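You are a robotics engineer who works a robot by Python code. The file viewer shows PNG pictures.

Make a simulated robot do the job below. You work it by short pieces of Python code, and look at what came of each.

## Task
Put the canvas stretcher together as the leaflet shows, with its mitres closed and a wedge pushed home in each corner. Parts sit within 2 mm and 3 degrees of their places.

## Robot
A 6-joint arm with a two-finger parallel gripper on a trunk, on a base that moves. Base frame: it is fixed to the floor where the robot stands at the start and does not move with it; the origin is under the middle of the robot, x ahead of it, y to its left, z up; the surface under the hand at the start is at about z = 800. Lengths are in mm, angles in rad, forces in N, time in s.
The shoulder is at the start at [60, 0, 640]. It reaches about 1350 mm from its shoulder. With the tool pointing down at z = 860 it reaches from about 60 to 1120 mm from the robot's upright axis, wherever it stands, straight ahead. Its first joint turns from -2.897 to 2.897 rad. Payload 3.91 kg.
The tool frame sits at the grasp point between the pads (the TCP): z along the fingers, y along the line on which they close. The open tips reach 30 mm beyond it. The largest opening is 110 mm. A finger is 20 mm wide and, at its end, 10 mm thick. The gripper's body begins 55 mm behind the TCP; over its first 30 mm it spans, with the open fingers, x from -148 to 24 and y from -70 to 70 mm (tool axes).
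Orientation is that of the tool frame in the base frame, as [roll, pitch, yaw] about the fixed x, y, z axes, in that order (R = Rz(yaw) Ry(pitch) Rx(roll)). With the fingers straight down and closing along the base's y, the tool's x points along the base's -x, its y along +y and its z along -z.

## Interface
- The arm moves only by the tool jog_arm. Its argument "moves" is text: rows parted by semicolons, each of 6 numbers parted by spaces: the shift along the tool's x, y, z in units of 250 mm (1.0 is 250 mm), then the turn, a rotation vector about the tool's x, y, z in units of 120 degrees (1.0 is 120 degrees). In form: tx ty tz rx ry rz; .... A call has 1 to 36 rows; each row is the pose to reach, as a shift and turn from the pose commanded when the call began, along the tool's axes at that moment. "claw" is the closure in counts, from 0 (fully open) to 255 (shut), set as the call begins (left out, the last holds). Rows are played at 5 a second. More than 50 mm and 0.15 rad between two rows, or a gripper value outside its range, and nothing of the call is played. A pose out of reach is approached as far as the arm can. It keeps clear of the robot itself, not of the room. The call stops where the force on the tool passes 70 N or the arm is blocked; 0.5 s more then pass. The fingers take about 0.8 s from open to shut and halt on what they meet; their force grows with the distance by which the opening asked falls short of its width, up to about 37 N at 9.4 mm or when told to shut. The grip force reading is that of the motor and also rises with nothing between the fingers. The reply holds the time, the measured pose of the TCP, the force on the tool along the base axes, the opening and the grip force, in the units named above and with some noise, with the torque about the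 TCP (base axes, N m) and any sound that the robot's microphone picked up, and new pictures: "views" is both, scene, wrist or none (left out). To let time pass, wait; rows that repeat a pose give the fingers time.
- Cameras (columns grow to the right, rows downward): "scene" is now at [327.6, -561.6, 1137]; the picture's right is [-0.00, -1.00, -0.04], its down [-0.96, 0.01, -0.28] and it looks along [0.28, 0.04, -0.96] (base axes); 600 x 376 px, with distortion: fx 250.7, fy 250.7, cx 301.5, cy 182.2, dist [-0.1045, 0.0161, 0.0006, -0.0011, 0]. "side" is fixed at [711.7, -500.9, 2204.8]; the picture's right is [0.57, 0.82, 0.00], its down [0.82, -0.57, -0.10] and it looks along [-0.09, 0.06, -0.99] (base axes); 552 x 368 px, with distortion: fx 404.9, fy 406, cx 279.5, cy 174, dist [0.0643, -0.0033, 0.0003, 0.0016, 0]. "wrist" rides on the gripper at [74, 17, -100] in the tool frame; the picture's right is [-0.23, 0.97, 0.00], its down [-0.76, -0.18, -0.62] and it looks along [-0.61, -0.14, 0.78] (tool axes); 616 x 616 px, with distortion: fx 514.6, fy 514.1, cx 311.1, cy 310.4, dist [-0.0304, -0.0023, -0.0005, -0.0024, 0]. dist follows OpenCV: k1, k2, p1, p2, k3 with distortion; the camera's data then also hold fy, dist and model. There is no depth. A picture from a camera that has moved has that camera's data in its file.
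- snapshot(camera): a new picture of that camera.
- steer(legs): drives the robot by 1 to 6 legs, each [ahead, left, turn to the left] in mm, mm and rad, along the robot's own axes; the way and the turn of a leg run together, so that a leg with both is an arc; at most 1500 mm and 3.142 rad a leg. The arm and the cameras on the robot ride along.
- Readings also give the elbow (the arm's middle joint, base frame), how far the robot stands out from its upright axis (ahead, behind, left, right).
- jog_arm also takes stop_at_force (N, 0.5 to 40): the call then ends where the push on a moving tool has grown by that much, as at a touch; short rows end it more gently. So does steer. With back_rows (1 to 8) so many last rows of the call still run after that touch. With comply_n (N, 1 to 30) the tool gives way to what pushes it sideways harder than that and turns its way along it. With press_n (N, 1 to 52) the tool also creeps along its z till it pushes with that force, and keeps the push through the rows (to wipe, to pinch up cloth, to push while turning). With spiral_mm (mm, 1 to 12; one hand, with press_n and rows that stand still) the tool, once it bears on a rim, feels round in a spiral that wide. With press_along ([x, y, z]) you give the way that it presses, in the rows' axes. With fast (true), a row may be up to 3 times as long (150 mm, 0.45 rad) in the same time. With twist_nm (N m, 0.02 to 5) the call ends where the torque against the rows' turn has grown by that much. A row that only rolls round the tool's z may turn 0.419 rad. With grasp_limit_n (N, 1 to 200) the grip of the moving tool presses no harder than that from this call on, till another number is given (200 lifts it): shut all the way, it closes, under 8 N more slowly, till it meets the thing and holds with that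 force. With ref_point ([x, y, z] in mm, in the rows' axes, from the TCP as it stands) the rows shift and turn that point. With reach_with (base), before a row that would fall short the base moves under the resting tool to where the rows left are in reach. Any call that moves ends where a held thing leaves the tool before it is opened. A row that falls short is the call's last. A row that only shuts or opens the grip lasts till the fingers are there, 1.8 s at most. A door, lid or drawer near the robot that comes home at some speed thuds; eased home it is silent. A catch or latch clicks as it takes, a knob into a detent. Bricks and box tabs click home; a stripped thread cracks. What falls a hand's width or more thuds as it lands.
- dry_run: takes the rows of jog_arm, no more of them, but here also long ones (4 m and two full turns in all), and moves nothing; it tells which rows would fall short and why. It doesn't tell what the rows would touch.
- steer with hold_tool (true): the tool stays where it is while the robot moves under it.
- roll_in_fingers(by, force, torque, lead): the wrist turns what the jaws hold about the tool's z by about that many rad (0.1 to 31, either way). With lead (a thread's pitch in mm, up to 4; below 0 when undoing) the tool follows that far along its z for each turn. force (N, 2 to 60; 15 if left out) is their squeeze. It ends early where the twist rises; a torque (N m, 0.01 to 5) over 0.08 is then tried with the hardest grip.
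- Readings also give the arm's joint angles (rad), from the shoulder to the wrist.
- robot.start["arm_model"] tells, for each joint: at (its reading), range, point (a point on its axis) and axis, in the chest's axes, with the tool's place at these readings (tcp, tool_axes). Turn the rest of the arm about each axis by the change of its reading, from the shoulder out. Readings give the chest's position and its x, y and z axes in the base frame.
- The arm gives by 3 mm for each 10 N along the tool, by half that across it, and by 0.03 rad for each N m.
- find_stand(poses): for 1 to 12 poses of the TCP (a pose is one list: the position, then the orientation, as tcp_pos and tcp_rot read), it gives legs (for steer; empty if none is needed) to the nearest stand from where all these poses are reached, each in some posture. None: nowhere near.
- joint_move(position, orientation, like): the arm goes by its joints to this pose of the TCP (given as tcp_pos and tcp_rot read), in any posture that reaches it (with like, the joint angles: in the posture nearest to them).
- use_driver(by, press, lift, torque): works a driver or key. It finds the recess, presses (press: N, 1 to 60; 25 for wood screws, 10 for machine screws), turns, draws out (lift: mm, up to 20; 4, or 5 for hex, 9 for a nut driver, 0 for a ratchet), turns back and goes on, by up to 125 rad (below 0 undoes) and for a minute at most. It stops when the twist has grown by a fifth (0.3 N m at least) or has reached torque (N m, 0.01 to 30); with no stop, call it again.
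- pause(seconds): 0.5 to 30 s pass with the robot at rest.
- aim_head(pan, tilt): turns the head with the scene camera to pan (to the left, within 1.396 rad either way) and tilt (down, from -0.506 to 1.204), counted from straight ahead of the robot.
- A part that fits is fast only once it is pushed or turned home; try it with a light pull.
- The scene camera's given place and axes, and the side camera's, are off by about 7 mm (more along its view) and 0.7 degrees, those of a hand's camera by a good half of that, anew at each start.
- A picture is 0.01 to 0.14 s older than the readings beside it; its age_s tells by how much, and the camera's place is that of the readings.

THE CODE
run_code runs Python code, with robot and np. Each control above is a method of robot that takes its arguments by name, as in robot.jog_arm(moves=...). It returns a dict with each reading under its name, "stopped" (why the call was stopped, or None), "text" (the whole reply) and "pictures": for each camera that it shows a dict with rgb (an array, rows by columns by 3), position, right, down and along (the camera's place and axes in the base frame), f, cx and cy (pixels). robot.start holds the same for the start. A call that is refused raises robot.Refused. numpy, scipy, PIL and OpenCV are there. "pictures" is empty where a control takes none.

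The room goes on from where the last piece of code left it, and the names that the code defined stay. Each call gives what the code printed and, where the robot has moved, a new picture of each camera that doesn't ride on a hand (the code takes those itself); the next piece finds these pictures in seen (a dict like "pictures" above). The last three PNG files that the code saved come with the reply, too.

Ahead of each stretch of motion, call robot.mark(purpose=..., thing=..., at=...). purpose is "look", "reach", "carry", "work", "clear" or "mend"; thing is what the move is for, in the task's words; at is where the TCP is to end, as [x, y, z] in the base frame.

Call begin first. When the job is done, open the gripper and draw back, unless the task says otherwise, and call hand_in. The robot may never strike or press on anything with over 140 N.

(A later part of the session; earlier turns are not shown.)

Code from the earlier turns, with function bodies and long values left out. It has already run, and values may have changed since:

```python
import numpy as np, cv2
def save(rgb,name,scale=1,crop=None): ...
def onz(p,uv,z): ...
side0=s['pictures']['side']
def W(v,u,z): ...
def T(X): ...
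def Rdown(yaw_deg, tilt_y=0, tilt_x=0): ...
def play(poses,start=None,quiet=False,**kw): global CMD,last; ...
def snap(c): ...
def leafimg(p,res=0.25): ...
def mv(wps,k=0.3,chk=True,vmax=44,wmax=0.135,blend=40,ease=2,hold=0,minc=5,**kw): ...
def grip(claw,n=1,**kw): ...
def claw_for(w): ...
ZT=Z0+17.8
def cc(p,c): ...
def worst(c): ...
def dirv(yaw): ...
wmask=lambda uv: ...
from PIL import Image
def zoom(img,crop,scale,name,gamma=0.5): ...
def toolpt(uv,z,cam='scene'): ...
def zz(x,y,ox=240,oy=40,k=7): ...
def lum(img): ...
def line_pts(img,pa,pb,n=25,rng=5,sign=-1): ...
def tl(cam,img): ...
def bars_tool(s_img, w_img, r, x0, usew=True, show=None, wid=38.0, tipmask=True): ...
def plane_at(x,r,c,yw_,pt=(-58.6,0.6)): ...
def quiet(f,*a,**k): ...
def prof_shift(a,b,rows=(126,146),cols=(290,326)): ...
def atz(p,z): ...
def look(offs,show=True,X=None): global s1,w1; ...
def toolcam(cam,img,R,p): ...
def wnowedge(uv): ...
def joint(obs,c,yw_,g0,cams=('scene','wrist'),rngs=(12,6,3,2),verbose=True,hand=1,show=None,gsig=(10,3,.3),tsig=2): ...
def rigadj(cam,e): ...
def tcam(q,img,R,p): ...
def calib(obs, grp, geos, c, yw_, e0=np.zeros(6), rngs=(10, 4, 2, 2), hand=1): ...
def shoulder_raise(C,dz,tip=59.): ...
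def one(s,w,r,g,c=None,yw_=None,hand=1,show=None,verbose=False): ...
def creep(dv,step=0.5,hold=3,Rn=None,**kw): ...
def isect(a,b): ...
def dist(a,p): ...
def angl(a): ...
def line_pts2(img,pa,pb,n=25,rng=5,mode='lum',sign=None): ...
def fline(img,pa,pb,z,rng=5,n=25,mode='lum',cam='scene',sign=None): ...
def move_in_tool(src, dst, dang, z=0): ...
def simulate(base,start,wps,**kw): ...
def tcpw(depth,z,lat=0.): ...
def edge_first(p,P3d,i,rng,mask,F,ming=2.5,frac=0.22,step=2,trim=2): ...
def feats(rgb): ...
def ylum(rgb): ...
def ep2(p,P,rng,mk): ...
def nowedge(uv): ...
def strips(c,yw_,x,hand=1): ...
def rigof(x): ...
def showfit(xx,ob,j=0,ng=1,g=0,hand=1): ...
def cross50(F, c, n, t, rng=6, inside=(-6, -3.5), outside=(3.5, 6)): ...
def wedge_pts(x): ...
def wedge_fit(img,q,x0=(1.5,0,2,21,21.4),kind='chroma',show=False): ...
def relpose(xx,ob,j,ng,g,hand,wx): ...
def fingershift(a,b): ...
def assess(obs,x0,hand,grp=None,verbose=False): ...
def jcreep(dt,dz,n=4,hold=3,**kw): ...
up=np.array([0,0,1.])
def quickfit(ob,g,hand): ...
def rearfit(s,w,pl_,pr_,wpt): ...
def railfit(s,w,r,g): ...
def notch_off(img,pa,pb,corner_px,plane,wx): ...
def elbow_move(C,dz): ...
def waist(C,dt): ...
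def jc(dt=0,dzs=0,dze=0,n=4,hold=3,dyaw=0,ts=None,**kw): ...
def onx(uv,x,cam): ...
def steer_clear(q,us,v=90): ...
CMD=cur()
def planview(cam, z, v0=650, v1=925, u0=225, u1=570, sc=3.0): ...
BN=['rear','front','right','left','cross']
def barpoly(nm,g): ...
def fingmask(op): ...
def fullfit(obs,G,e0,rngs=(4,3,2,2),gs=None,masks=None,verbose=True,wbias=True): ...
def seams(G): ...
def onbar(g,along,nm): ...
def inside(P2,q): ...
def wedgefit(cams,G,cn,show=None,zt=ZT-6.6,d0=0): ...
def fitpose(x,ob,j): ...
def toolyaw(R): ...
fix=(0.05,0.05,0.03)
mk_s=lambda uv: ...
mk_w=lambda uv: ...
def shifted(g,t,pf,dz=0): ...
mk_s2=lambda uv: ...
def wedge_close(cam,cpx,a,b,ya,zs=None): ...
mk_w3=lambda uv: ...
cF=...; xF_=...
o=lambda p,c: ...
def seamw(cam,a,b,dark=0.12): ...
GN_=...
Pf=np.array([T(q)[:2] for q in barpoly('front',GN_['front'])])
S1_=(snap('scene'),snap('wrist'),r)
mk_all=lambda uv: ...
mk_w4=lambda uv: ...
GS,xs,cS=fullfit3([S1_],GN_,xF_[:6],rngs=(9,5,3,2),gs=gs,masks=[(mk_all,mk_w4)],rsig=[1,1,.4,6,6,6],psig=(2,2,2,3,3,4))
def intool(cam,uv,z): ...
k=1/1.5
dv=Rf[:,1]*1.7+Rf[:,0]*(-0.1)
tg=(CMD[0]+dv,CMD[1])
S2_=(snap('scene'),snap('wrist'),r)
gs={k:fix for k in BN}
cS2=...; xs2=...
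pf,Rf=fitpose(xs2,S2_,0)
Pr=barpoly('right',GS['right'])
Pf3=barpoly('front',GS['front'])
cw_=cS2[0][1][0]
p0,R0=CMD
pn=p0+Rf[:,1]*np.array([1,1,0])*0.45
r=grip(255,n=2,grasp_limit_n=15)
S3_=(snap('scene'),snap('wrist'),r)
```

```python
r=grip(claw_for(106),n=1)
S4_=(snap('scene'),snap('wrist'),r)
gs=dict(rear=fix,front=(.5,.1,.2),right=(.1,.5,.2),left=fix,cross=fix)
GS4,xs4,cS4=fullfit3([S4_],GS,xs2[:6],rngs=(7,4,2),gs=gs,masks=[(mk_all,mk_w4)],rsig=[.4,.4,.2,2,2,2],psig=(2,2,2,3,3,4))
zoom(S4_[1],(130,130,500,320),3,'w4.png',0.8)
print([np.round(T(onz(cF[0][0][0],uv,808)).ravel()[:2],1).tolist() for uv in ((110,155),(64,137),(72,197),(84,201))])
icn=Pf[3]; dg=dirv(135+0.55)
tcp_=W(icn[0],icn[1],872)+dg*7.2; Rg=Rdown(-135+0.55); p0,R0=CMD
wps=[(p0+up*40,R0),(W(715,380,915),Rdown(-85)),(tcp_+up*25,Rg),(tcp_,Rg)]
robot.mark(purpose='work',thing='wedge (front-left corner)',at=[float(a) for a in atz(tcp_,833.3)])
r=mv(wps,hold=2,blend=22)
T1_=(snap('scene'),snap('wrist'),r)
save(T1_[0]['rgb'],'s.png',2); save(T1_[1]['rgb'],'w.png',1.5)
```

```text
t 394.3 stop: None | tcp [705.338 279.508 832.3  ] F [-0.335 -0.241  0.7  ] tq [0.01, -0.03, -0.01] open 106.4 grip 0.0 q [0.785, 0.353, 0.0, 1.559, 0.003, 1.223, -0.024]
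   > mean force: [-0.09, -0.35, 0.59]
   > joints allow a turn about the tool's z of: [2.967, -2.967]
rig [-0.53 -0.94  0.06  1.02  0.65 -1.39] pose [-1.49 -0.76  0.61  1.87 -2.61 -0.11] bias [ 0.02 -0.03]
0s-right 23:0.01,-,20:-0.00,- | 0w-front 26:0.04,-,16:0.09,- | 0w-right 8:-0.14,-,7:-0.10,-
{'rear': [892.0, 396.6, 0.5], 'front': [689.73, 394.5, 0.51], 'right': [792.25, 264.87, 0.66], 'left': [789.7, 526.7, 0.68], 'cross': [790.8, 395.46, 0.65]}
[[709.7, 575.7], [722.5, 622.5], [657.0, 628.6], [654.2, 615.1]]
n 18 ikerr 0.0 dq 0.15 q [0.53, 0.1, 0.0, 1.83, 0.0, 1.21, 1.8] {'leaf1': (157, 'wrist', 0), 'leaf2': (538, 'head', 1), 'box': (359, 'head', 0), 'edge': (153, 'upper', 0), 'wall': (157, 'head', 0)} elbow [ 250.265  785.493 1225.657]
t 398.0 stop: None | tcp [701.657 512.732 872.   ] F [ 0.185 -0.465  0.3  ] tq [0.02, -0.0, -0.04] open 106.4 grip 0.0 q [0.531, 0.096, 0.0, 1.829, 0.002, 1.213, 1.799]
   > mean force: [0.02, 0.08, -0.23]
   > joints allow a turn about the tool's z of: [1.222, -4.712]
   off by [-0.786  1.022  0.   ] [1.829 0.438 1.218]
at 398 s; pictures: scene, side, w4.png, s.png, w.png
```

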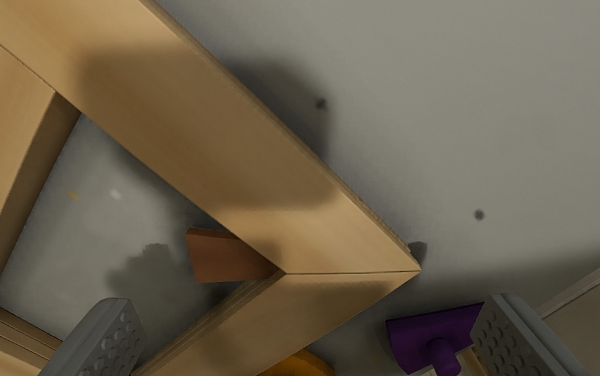

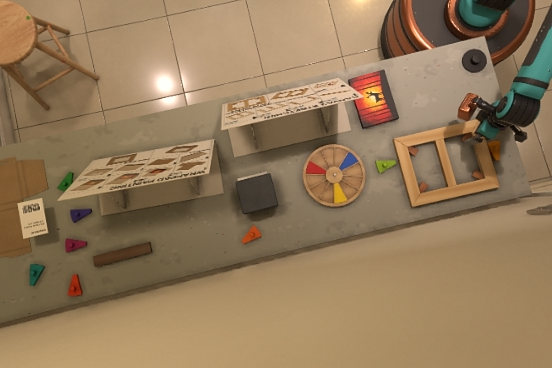

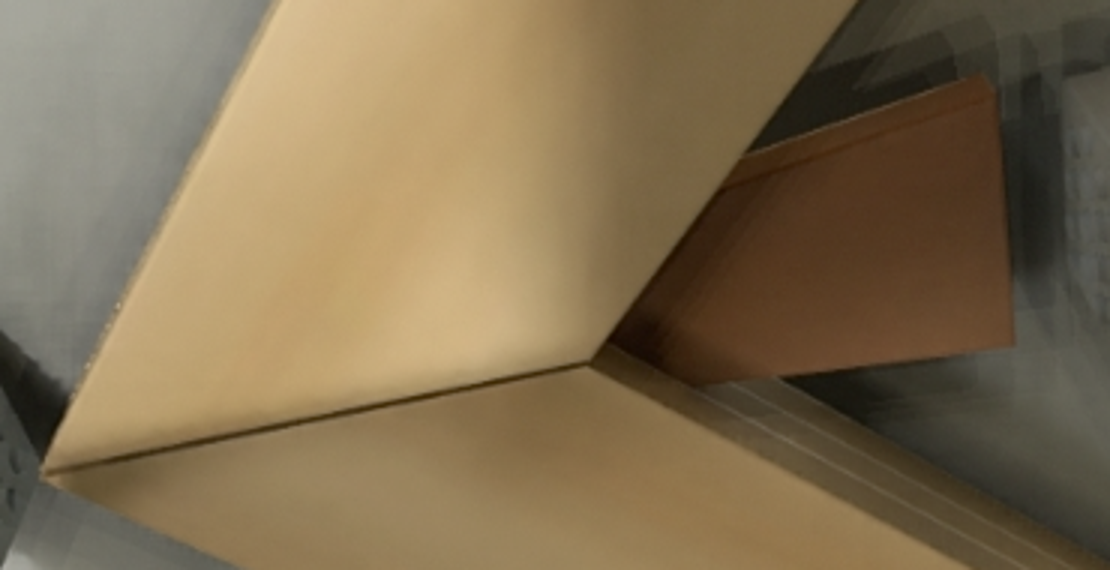

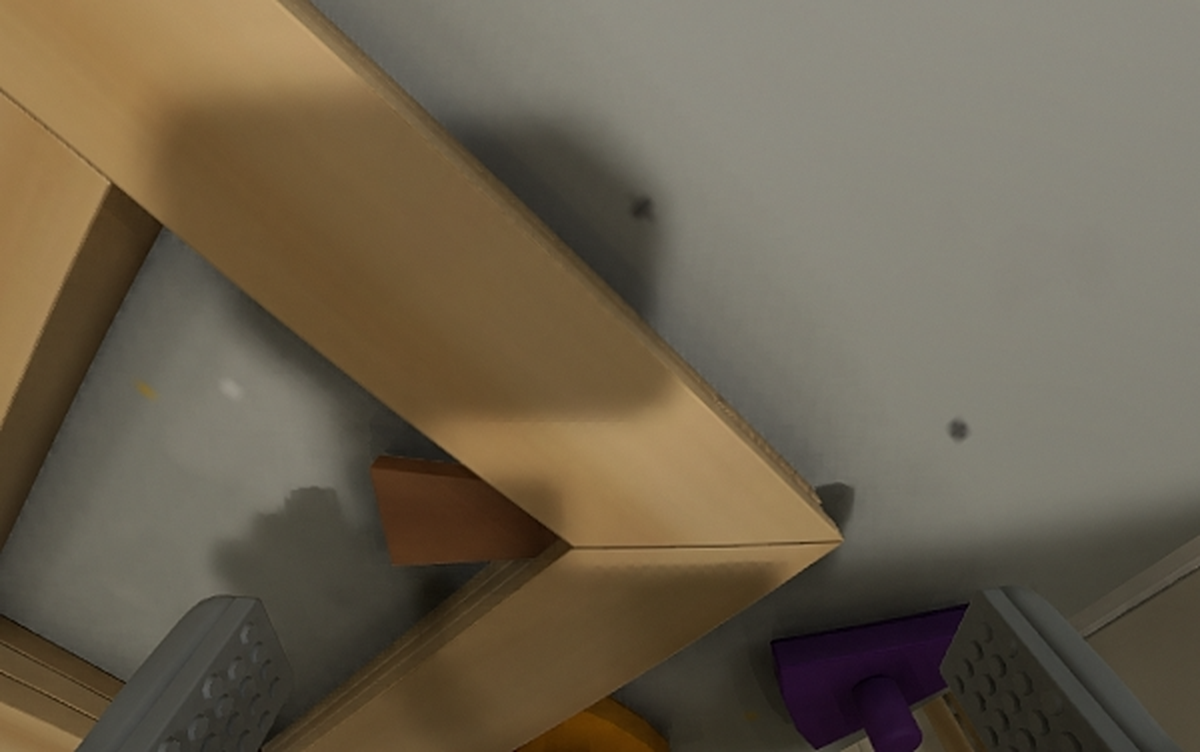

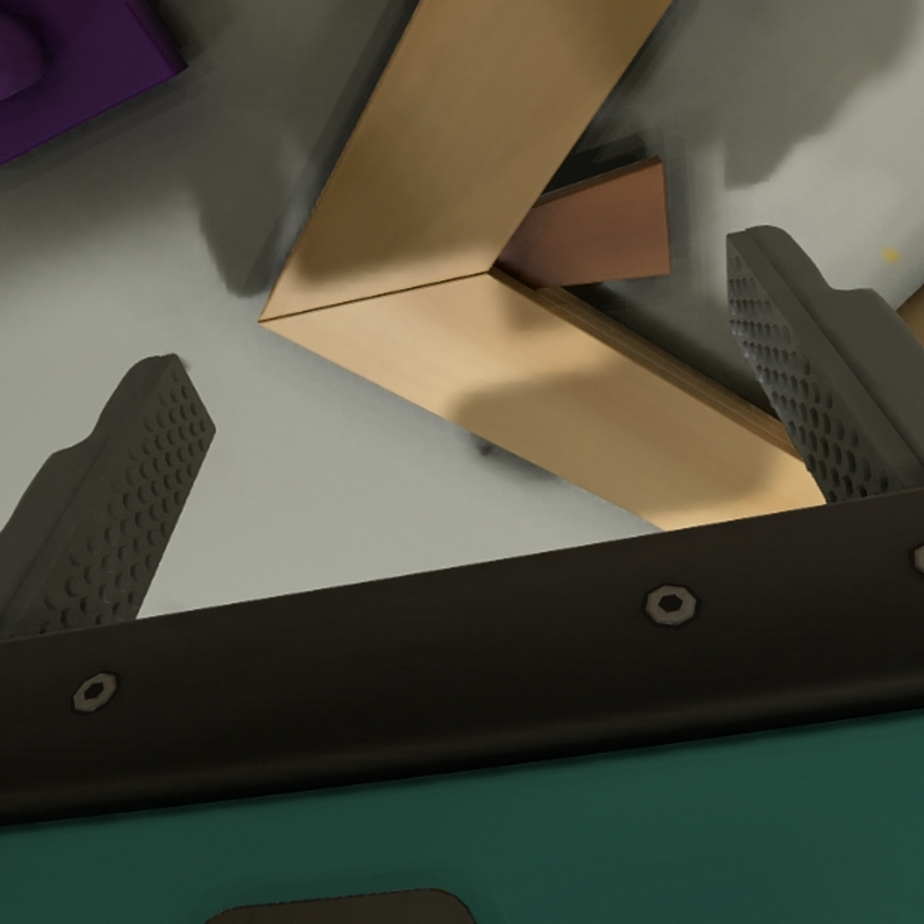

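```python
o3=lambda p:(130+p[0]/3-0.33,130+p[1]/3-0.33)
print('FR after pinch'); wedge_close(cS4[0][1][0],o3((590,363)),o3((997,91)),o3((1015,344)),-135+0.6)
gs=dict(rear=fix,front=(.5,.1,.2),left=(.1,.5,.2),right=fix,cross=(.1,.5,.3))
GT,xt,cT=fullfit3([T1_],GS4,xs4[:6],rngs=(12,7,4,2),gs=gs,masks=[(mk_all,mk_w4)],rsig=[1,1,.4,6,6,6],psig=(2,2,2,3,3,4))
pf,Rf=fitpose(xt,T1_,0); print(T(pf),toolyaw(Rf))
cw_=cT[0][1][0]
for nm,uv,z in (('inner',(488*k-.17,272*k-.17),ZT),('outer',(259*k-.17,322*k-.17),ZT),('w1',(663*k-.17,163*k-.17),ZT-6.8),('w2',(670*k-.17,273*k-.17),ZT-6.8)): print(nm,intool(cw_,uv,z))
for nm,uv,z in (('inner',(286,273),ZT),('outer',(421,270),ZT),('w1',(185.5,234),ZT-6.8),('w2',(196,282.3),ZT-6.8)): print(nm,intool(cT[0][0][0],uv,z))
print('purple',[intool(cT[0][0][0],uv,808).tolist() for uv in ((387,325),(478,312))])
```

```text
FR after pinch
z 6.3 width 25.79 out 39.01 side -1.73 angle 0.72
z 6.8 width 25.89 out 39.12 side -1.45 angle 0.72
z 7.3 width 25.99 out 39.22 side -1.16 angle 0.72
rig [ 0.34  0.27  0.13 -4.27  1.09 -1.4 ] pose [-1.3  -1.11 -0.44  0.55  1.23  0.96] bias [ 0.39 -0.03]
0s-front 26:0.02,-,38:0.03,- | 0s-left 31:-0.06,-,33:-0.07,- | 0s-cross -,-,18:-0.01,- | 0w-front 12:0.09,-,11:0.04,- | 0w-left 24:0.61,-,19:-0.07,-
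{'rear': [892.0, 396.6, 0.5], 'front': [689.78, 394.5, 0.49], 'right': [792.25, 264.87, 0.66], 'left': [789.7, 526.87, 0.64], 'cross': [790.8, 395.39, 0.62]}
[700.86  511.219 871.559] -134.32520535663312
inner [ 1.95  8.67 53.64]
outer [  1.86 -44.81  53.78]
w1 [14.6  49.07 60.34]
w2 [-10.62  48.73  60.34]
inner [ 1.83  8.36 53.64]
outer [  1.84 -45.23  53.78]
w1 [-11.44  48.24  60.34]
w2 [14.25 48.9  60.34]
purple [[48.12, -41.67, 63.67], [42.67, -90.7, 63.8]]
at 398 s; pictures: none, as the robot has not moved
```

```python
dv=Rf[:,1]*1.5+Rf[:,0]*1.8; dv[2]=833.4-pf[2]
tg=(CMD[0]+dv,CMD[1])
r=mv([tg],vmax=13,hold=3,k=0)
T2_=(snap('scene'),snap('wrist'),r)
gs={k_:fix for k_ in BN}
_,xt2,cT2=fullfit3([T2_],GT,xt[:6],rngs=(12,7,4,2),gs=gs,masks=[(mk_all,mk_w4)],rsig=[.4,.4,.2,2,2,2],psig=(2,2,2,3,3,4))
pf,Rf=fitpose(xt2,T2_,0); print(T(pf),toolyaw(Rf))
Pl=barpoly('left',GT['left']); Pf3=barpoly('front',GT['front'])
print(np.round((Pf3[[3,0]]-pf)@Rf,2),np.round((Pl[[2,1]]-pf)@Rf,2))
save(T2_[1]['rgb'],'w.png',1.5)
```

```text
n 8 ikerr 0.0 dq 0.02 q [0.53, 0.12, 0.0, 1.87, 0.0, 1.14, 1.8] {'leaf1': (294, 'head', 0), 'leaf2': (758, 'head', 0), 'box': (595, 'head', 0), 'edge': (204, 'head', 4), 'wall': (177, 'cam', 3)} elbow [ 261.945  779.935 1223.016]
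t 399.7 stop: None | tcp [704.403 511.779 832.8  ] F [-0.018  0.316 -0.3  ] tq [0.0, 0.02, -0.02] open 106.4 grip 0.1 q [0.529, 0.12, 0.0, 1.873, 0.002, 1.147, 1.799]
   > mean force: [-0.02, -0.11, -0.04]
   > joints allow a turn about the tool's z of: [1.047, -4.712]
   off by [-0.135 -0.477 -1.041] [1.28  0.306 0.853]
rig [ 0.72  0.65  0.15 -4.21  1.38 -0.58] pose [-0.99 -0.63  0.18  2.98  2.97  2.18] bias [0.2  0.14]
0s-front 29:0.02,-,12:0.00,- | 0w-front 9:0.29,-,8:0.13,- | 0w-left 25:-0.09,-,16:-0.09,-
{'rear': [892.0, 396.6, 0.5], 'front': [689.78, 394.5, 0.48], 'right': [792.25, 264.87, 0.66], 'left': [789.7, 526.87, 0.64], 'cross': [790.8, 395.39, 0.62]}
[703.712 510.826 832.981] -134.2555114153538
[[ -0.1    5.94  15.05]
 [  0.14 -47.8   15.35]] [[  0.17   5.79  15.05]
 [  0.27 -47.95  15.35]]
at 400 s; pictures: scene, side, w.png
```

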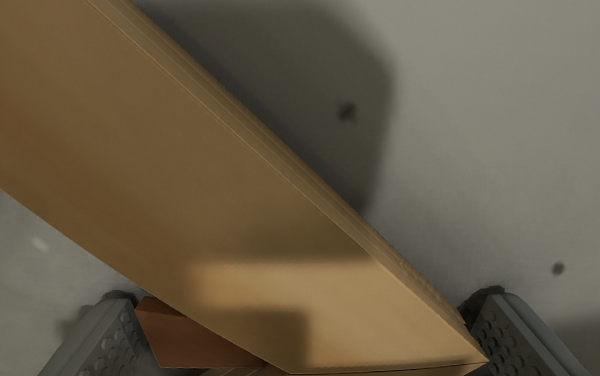

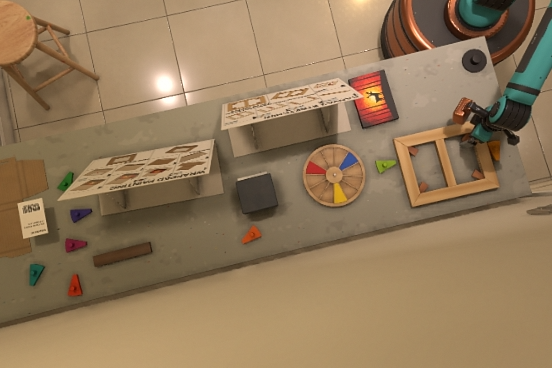

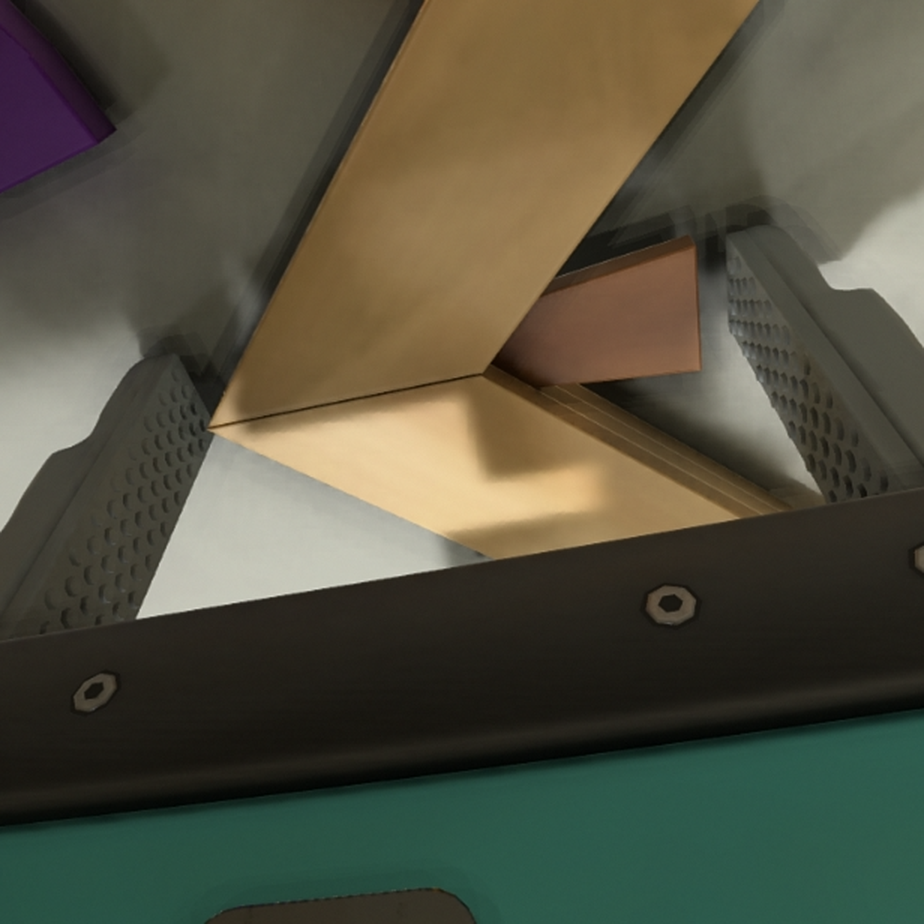

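```python
cw_=cT2[0][1][0]
for nm,uv,z in (('inner now',(483*k-.17,374*k-.17),ZT),('outer now',(209*k-.17,428*k-.17),ZT),('inner in FR pinch',(491*k-.17,375*k-.17),ZT),('outer in FR pinch',(222*k-.17,427*k-.17),ZT)): print(nm,intool(cw_,uv,z))
p0,R0=CMD; d_=Rf[:,1]*np.array([1,1,0])*(-1.4)
r=play([(p0+d_*t,R0) for t in (0.5,1,1,1,1)],start=CMD,claw=claw_for(100))
T3_=(snap('scene'),snap('wrist'),r)
_,xt3,cT3=fullfit3([T3_],GT,xt2[:6],rngs=(9,6,4,2),gs=gs,masks=[(mk_all,mk_w4)],rsig=[.3,.3,.2,2,2,2],psig=(2,2,2,3,3,4))
pf,Rf=fitpose(xt3,T3_,0); print(np.round((Pf3[[3,0]]-pf)@Rf,2),np.round((Pl[[2,1]]-pf)@Rf,2))
save(T3_[1]['rgb'],'w.png',1.5)
```

```text
inner now [ 0.2   6.46 15.05]
outer now [  0.16 -47.12  15.34]
inner in FR pinch [-0.33  7.82 15.04]
outer in FR pinch [ -0.18 -44.59  15.33]
t 401.1 stop: None | tcp [703.496 513.248 832.7  ] F [ 0.351 -0.614 -0.9  ] tq [0.03, 0.0, 0.02] open 101.6 grip 0.1 q [0.529, 0.119, 0.0, 1.874, 0.003, 1.148, 1.799]
   > mean force: [-0.11, -0.14, 0.25]
   > joints allow a turn about the tool's z of: [1.047, -4.712]
rig [ 0.82  0.75  0.12 -4.29  1.76  0.15] pose [-1.59 -0.95  0.02  2.19  3.04  1.91] bias [0.04 0.2 ]
0s-front 32:0.03,-,12:0.02,- | 0w-front 8:0.45,-,7:0.16,- | 0w-left 25:-0.10,-,16:-0.15,-
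{'rear': [892.0, 396.6, 0.5], 'front': [689.78, 394.5, 0.49], 'right': [792.25, 264.87, 0.66], 'left': [789.7, 526.87, 0.64], 'cross': [790.8, 395.39, 0.62]}
[[  0.14   7.61  14.75]
 [  0.42 -46.13  15.23]] [[  0.41   7.46  14.75]
 [  0.55 -46.27  15.23]]
at 401 s; pictures: scene, side, w.png
```

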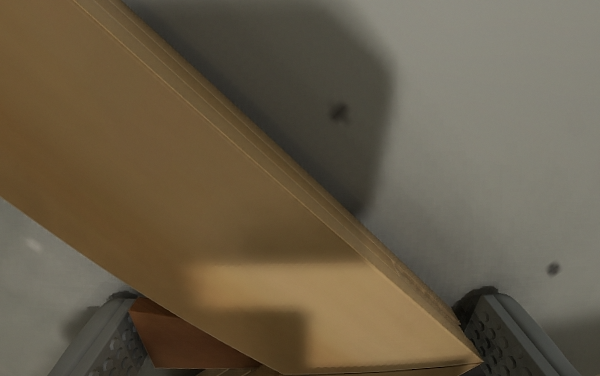

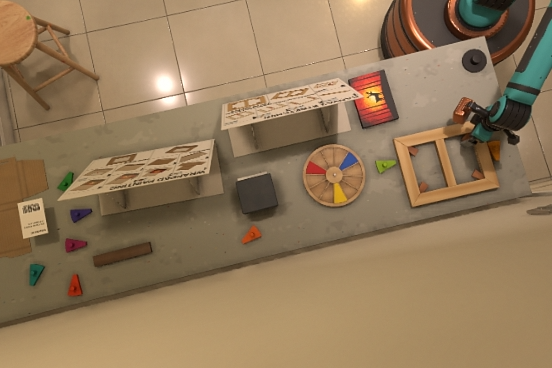

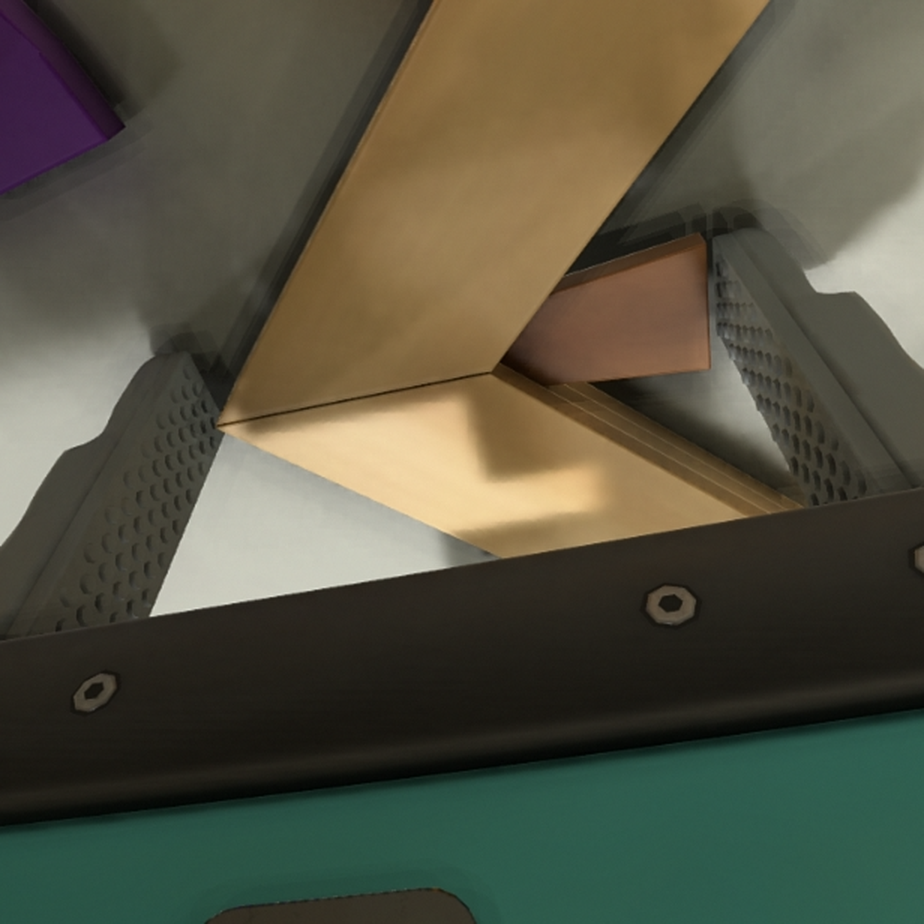

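```python
r=grip(255,n=1,grasp_limit_n=15)
print(r['opening'],r['grip_force'])
T4_=(snap('scene'),snap('wrist'),r)
save(T4_[1]['rgb'],'w.png',1.5)
```

```text
t 406.3 stop: None | tcp [703.607 512.969 832.3  ] F [-0.223  0.019  2.2  ] tq [0.01, 0.08, 0.03] open 92.7 grip 13.0 q [0.529, 0.117, 0.0, 1.876, 0.002, 1.143, 1.799]
   > mean force: [0.17, 0.26, 1.51]
   > joints allow a turn about the tool's z of: [1.047, -4.712]
92.7 13.0
at 407 s; pictures: scene, side, w.png
```

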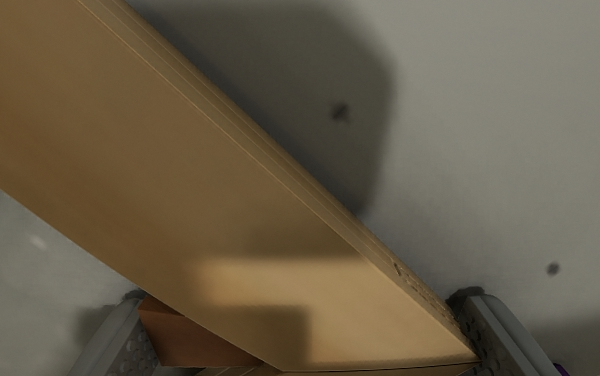

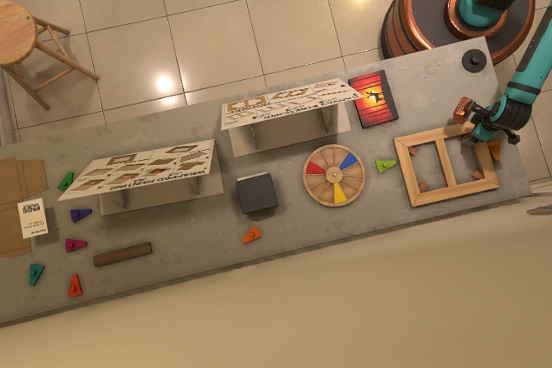

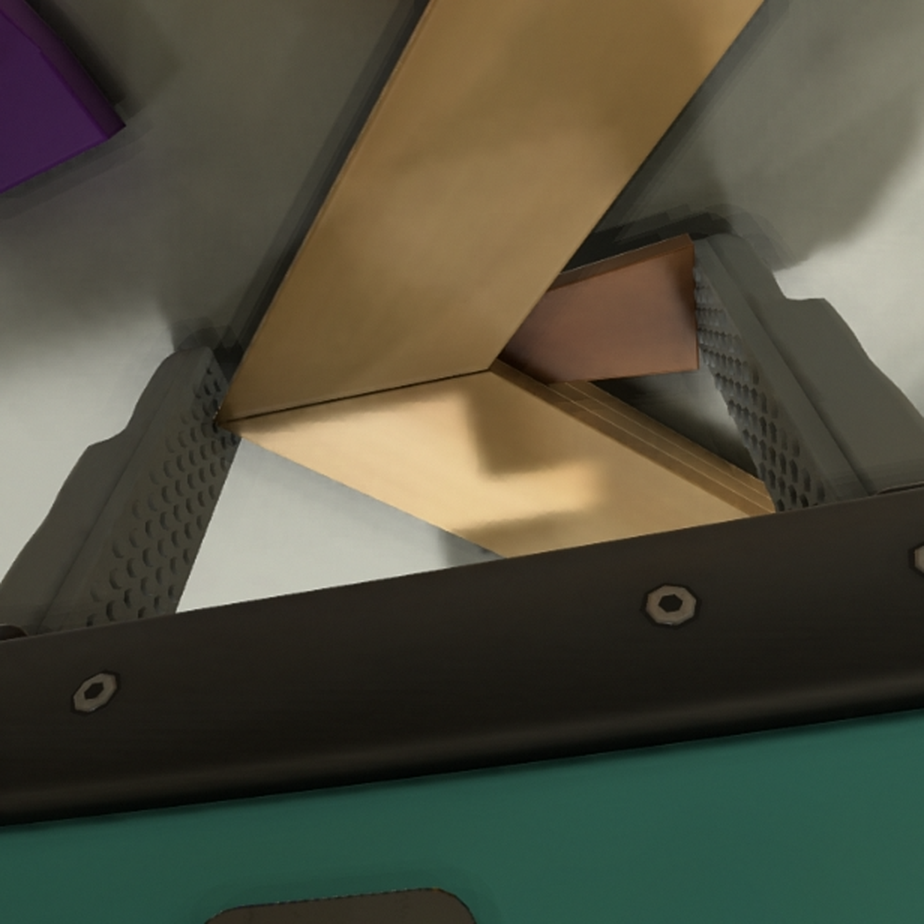

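```python
robot.mark(purpose='clear',thing='canvas stretcher',at=[float(a) for a in W(848,395,1020)])
r=grip(claw_for(107),n=1,grasp_limit_n=200)
T5_=(snap('scene'),snap('wrist'),r)
zoom(T5_[1],(130,130,500,320),3,'w4.png',0.8)
p0,R0=CMD
r=mv([(p0+up*45,R0),(W(848,395,1020),Rdown(-172))],hold=2,blend=22)
OV3=(snap('scene'),snap('wrist'),r)
save(OV3[0]['rgb'],'s.png',2); save(OV3[1]['rgb'],'w.png',1.5)
```

```text
t 407.6 stop: None | tcp [703.774 512.82  831.8  ] F [ 0.612 -0.187  0.2  ] tq [0.01, 0.02, 0.0] open 107.4 grip 0.0 q [0.529, 0.117, 0.0, 1.876, 0.002, 1.143, 1.806]
   > mean force: [-0.07, -0.33, 0.62]
   > joints allow a turn about the tool's z of: [1.047, -4.712]
n 11 ikerr 0.0 dq 0.12 q [0.56, 0.4, 0.0, 1.15, 0.0, 1.59, 2.43] {'leaf1': (273, 'head', 5), 'leaf2': (700, 'body', 8), 'box': (552, 'body', 8), 'edge': (142, 'upper', 8), 'wall': (28, 'cam', 8)} elbow [ 389.751  692.285 1168.173]
t 410.1 stop: None | tcp [ 847.272  395.949 1018.7  ] F [-0.186 -0.074 -0.2  ] tq [-0.03, -0.0, -0.02] open 107.4 grip 0.0 q [0.559, 0.389, 0.0, 1.161, -0.002, 1.585, 2.428]
   > mean force: [-0.03, -0.37, -0.01]
   > joints allow a turn about the tool's z of: [0.524, -5.411]
   off by [-0.728  0.949 -1.3  ] [-3.419 -1.49  -0.414]
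at 410 s; pictures: scene, side, w4.png, s.png, w.png
```

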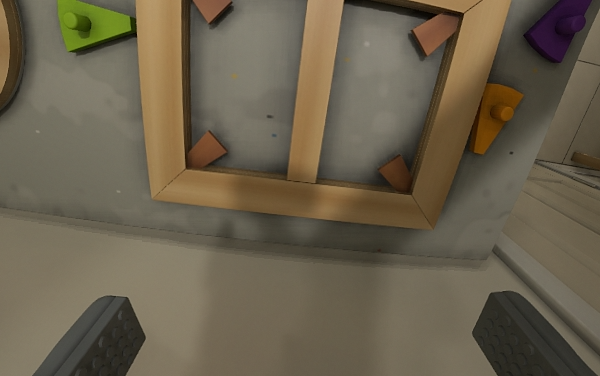

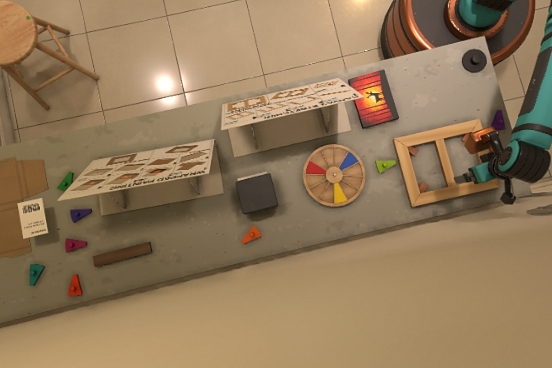

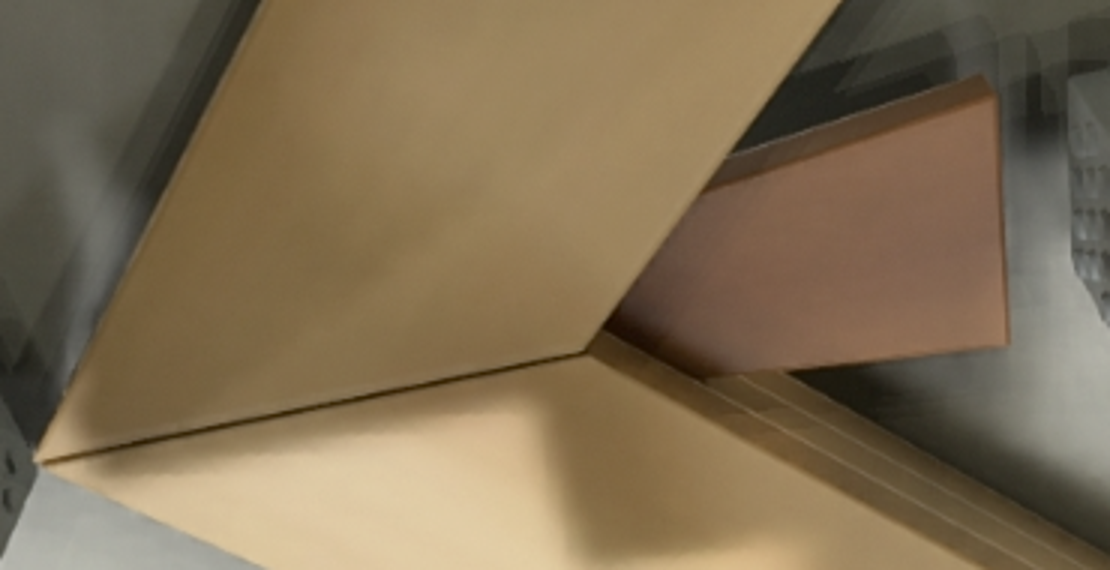

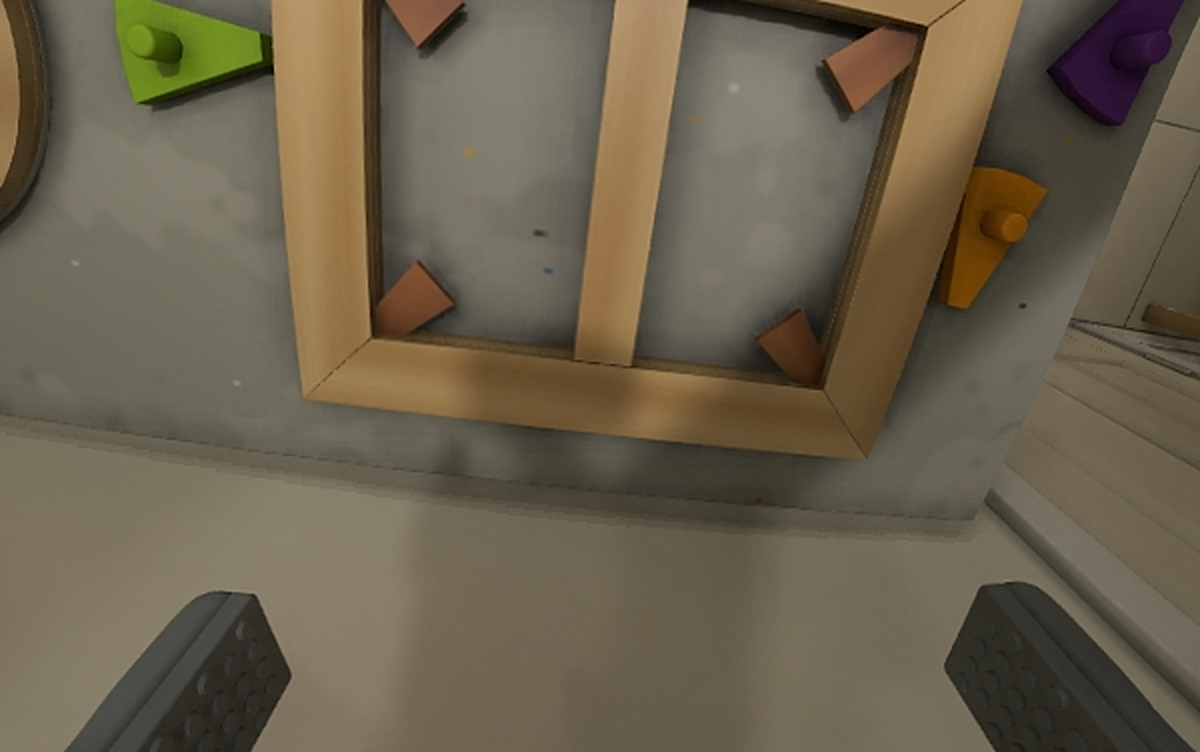

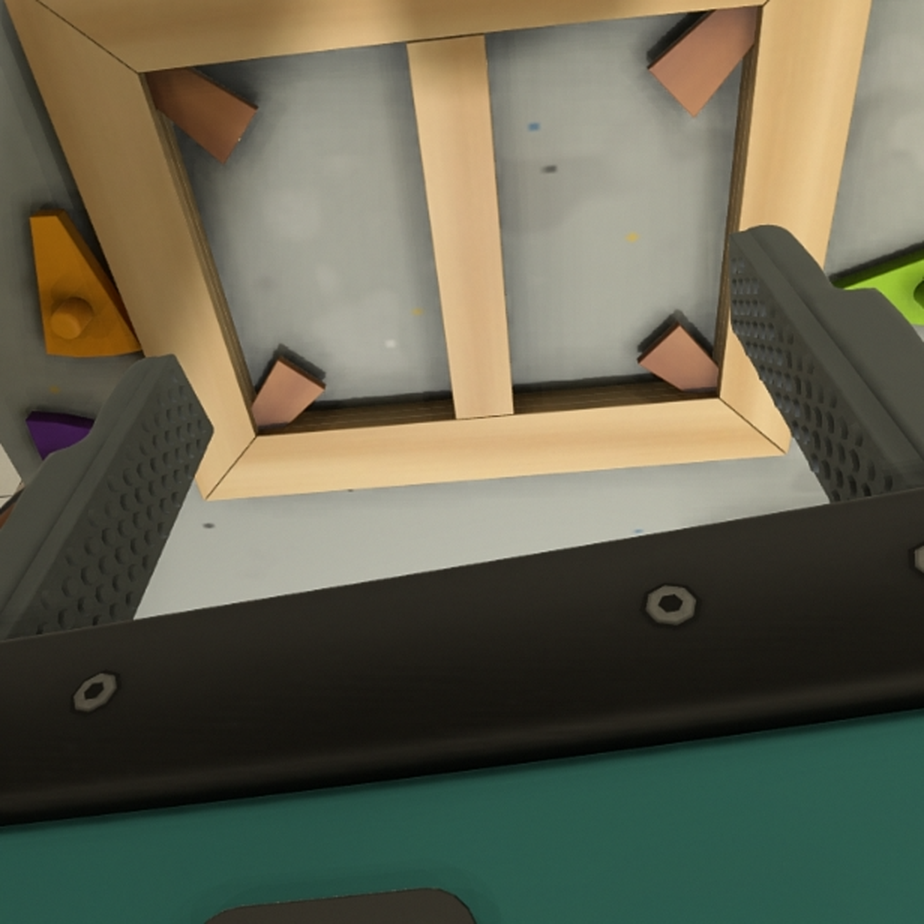

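```python
mk_w5=lambda uv: wmask(uv) and not(uv[1]>230 and uv[0]<150) and not(uv[1]>145 and uv[0]>478)
gs=dict(rear=(2,.1,1),front=(2,.1,1),right=(.1,2,1),left=(.1,2,1),cross=(.1,2,1))
GE,xe,cE=fullfit3([OV3],GT,xt[:6],rngs=(7,4,2,2),gs=gs,masks=[(lambda uv: uv[1]<290,mk_w5)],rsig=[1,1,.4,6,6,6],psig=(2,2,2,3,3,2))
print('width %.2f depth %.2f'%(np.linalg.norm(GE['left'][:2]-GE['right'][:2]),np.linalg.norm(GE['rear'][:2]-GE['front'][:2])))
cw_=cE[0][1][0]
o3=lambda p:(130+p[0]/3-0.33,130+p[1]/3-0.33)
print('FL'); wedge_close(cT3[0][1][0],o3((587,351)),o3((997,97)),o3((1010,344)),135.6)
zoom(OV3[1],(70,20,200,130),8,'a.png',0.7); zoom(OV3[1],(410,0,540,100),8,'b.png',0.7)
d_n=snap('side')
Image.fromarray(np.vstack([side0['rgb'] if isinstance(side0,dict) else side0,d_n['rgb']])).resize((1104,1472),Image.BICUBIC).save('c.png')
```

```text
rig [ 1.22  0.81  0.14  3.36 -2.01 -1.13] pose [-0.64  0.2   0.43 -3.38  0.29  0.11] bias [-0.04 -0.07]
0s-rear 97:-0.04,-,73:-0.08,- | 0s-front -,-,9:-0.10,- | 0s-right 57:-0.04,-,45:-0.02,- | 0s-left 63:-0.08,-,53:-0.03,- | 0s-cross 48:0.30,-,50:0.20,- | 0w-rear -,-,71:0.02,- | 0w-front 33:-0.07,-,30:-0.13,- | 0w-right 25:0.02,-,25:-0.00,- | 0w-left 45:-0.13,-,53:-0.08,- | 0w-cross 29:0.45,-,53:0.20,-
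{'rear': [892.41, 396.6, 0.51], 'front': [690.05, 394.5, 0.38], 'right': [792.25, 264.75, 0.68], 'left': [789.7, 526.89, 0.28], 'cross': [790.8, 395.54, 0.57]}
width 262.16 depth 202.37
FL
z 6.3 width 24.95 out 38.47 side -0.74 angle 0.06
z 6.8 width 25.05 out 38.57 side -0.45 angle 0.06
z 7.3 width 25.15 out 38.67 side -0.17 angle 0.06
at 410 s; pictures: a.png, b.png, c.png
```

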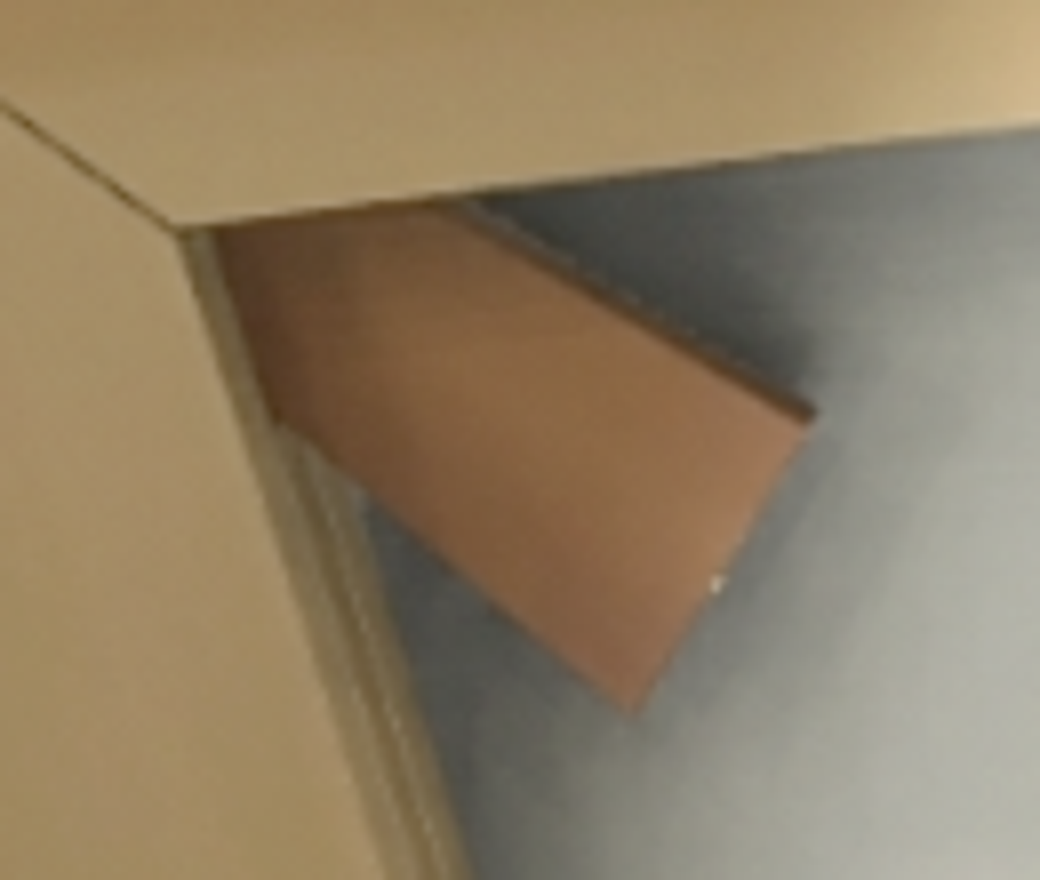

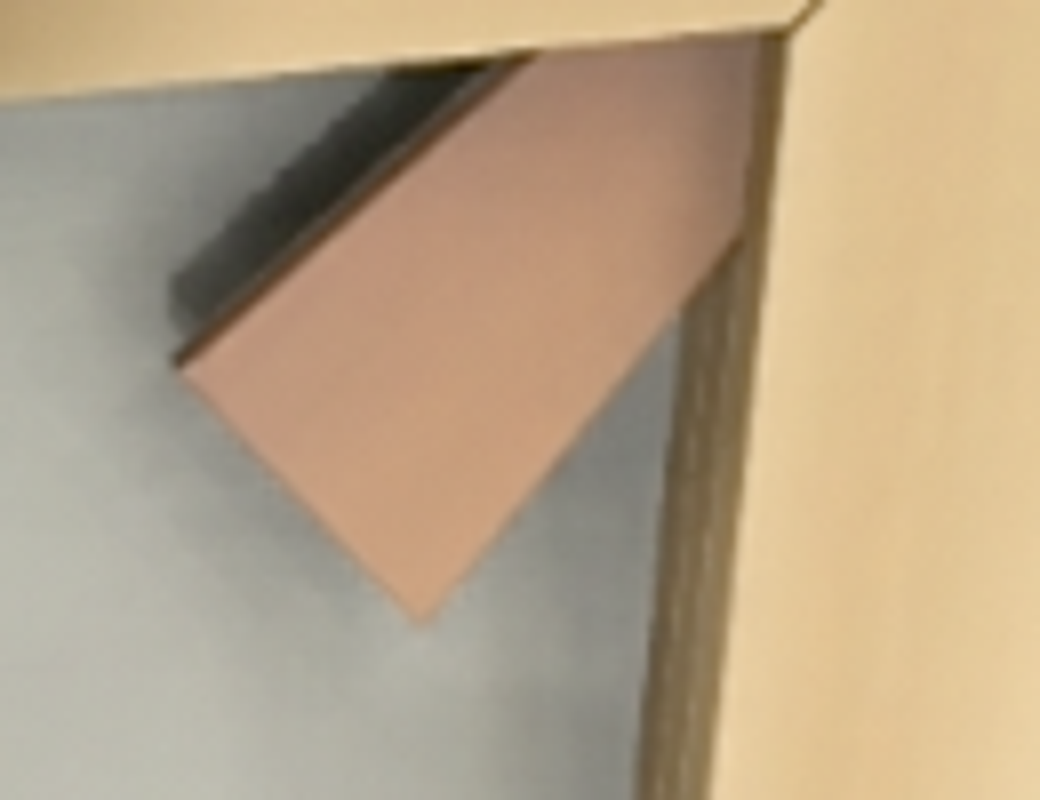

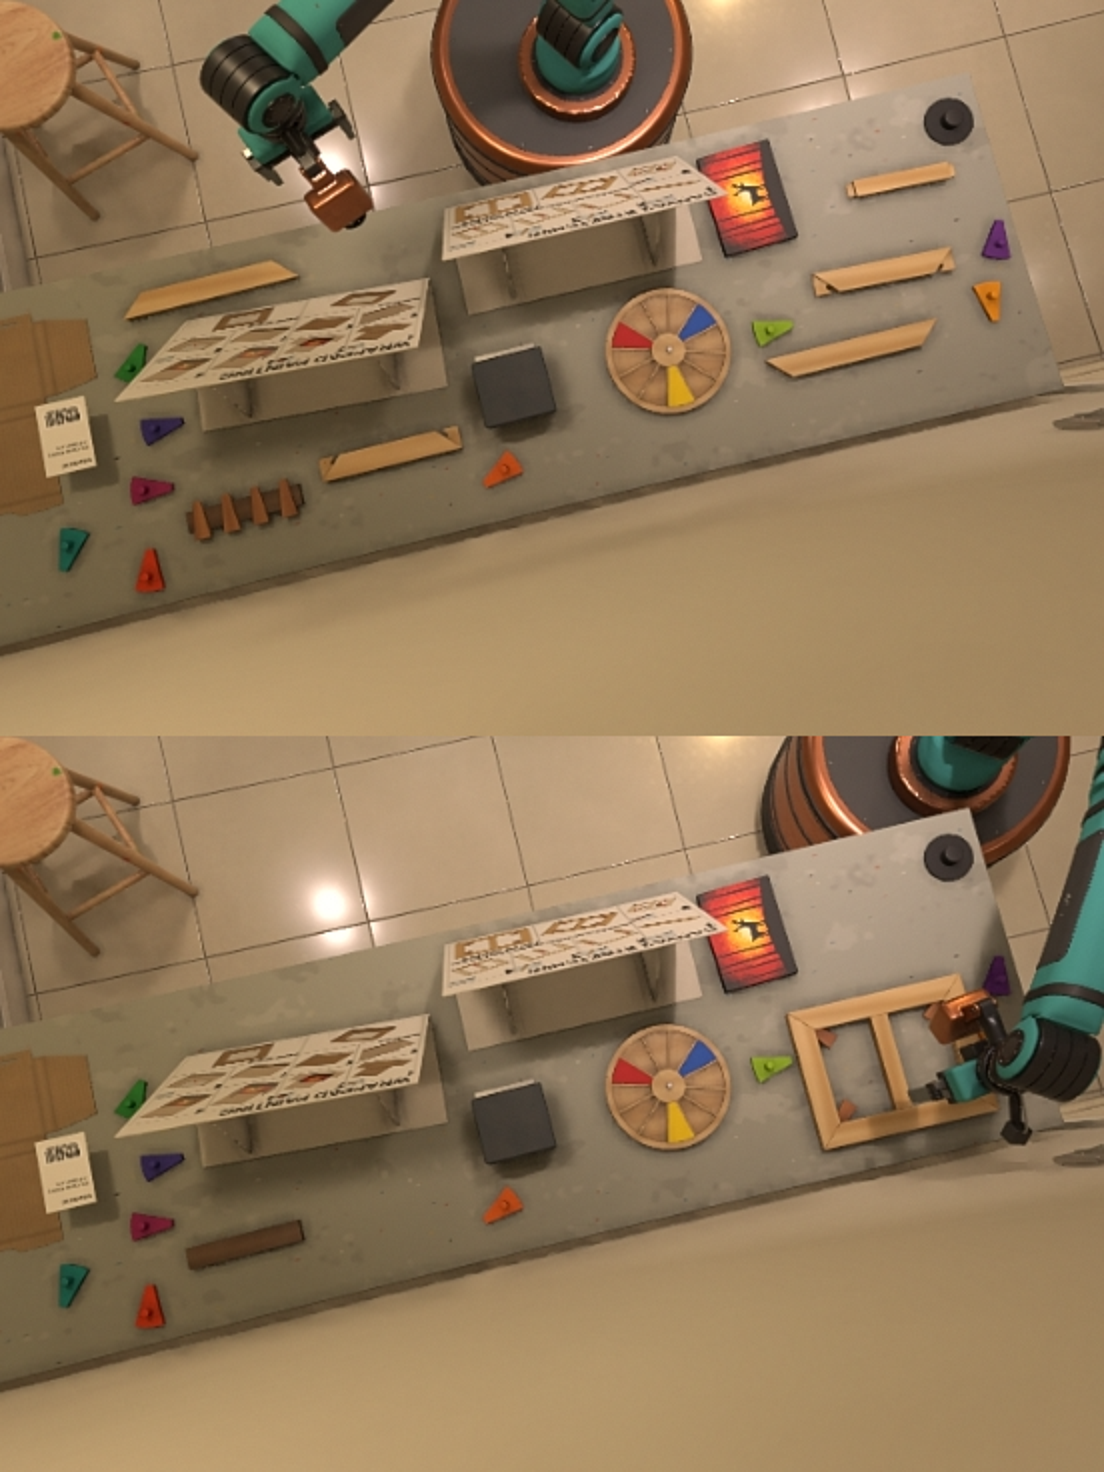

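```python
o=lambda p,c:(c[0]+p[0]/8-0.5,c[1]+p[1]/8-0.5)
print('RL'); wedge_close(cw_,o((178,230),(70,20)),o((808,425),(70,20)),o((632,718),(70,20)),45.45,zs=(ZT-7.0,))
print('RR'); wedge_close(cw_,o((788,30),(410,0)),o((182,371),(410,0)),o((422,630),(410,0)),-44.45,zs=(ZT-7.0,))
def blob(img,cam,test,near,z=810):
    a=np.asarray(img).astype(int); m=test(a); ys,xs_=np.nonzero(m); P=np.array([T(np.ravel(onz(cam,(x_,y_),z)))[:2] for x_,y_ in zip(xs_,ys)]); P=P[np.linalg.norm(P-near,axis=1)<55]
    c=P.mean(0); d=np.linalg.svd(P-c,full_matrices=False)[2][0]; return np.round(c,1),round(float(np.degrees(np.arctan2(d[1],d[0]))%180),1)
org=lambda a:(a[...,0]>150)&(a[...,2]<0.25*a[...,0])&(a[...,1]>0.45*a[...,0]); grn=lambda a:(a[...,1]>a[...,0]+5)&(a[...,2]<0.45*a[...,1])
sc0=cc(side0,'side')
print('start',blob(side0['rgb'],sc0,org,(780,570)),blob(side0['rgb'],sc0,grn,(755,200)))
sc1=cc(seen['side'],'side'); print('now green',blob(seen['side']['rgb'],sc1,grn,(755,200)))
org2=lambda a:(a[...,0]>90)&(a[...,2]<0.2*a[...,0])&(a[...,1]>0.45*a[...,0])
print('now orange',blob(OV3[0]['rgb'],cE[0][0][0],org2,(780,570)))
import os; print([f for f in os.listdir('.') if f.endswith('.png')])
print(type(leafimg), getattr(leafimg,'shape',None))
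```

```text
RL
z 7.0 width 26.20 out 39.52 side -0.40 angle 0.60
RR
z 7.0 width 26.09 out 40.06 side 0.32 angle -1.35
start (array([784.2, 572.7]), 177.9) (array([755.4, 197.6]), 92.6)
now green (array([754.9, 196.2]), 91.0)
now orange (array([782.7, 572.6]), 171.9)
['leaf2.png', 'wrist.png', 's0.png', 'plan.png', 'leaf.png', 'a.png', 'leaf1.png', 'c.png', 's.png', 'scene.png', 'w.png', 'w4.png', 'd.png', 'w0.png', 'side.png', 'b.png']
<class 'function'> None
at 410 s; pictures: none, as the robot has not moved
```

View leaf1.png

```text
The path leaf1.png is not an absolute path, it should start with `/`. Maybe you meant /leaf1.png?
```

```python
for f in ('leaf.png','leaf1.png'):
    im=Image.open(f); print(f,im.size); im.copy().save('chk_'+f)
```

```text
leaf.png (1128, 1800)
leaf1.png (1800, 1320)
at 410 s; pictures: chk_leaf.png, chk_leaf1.png
```

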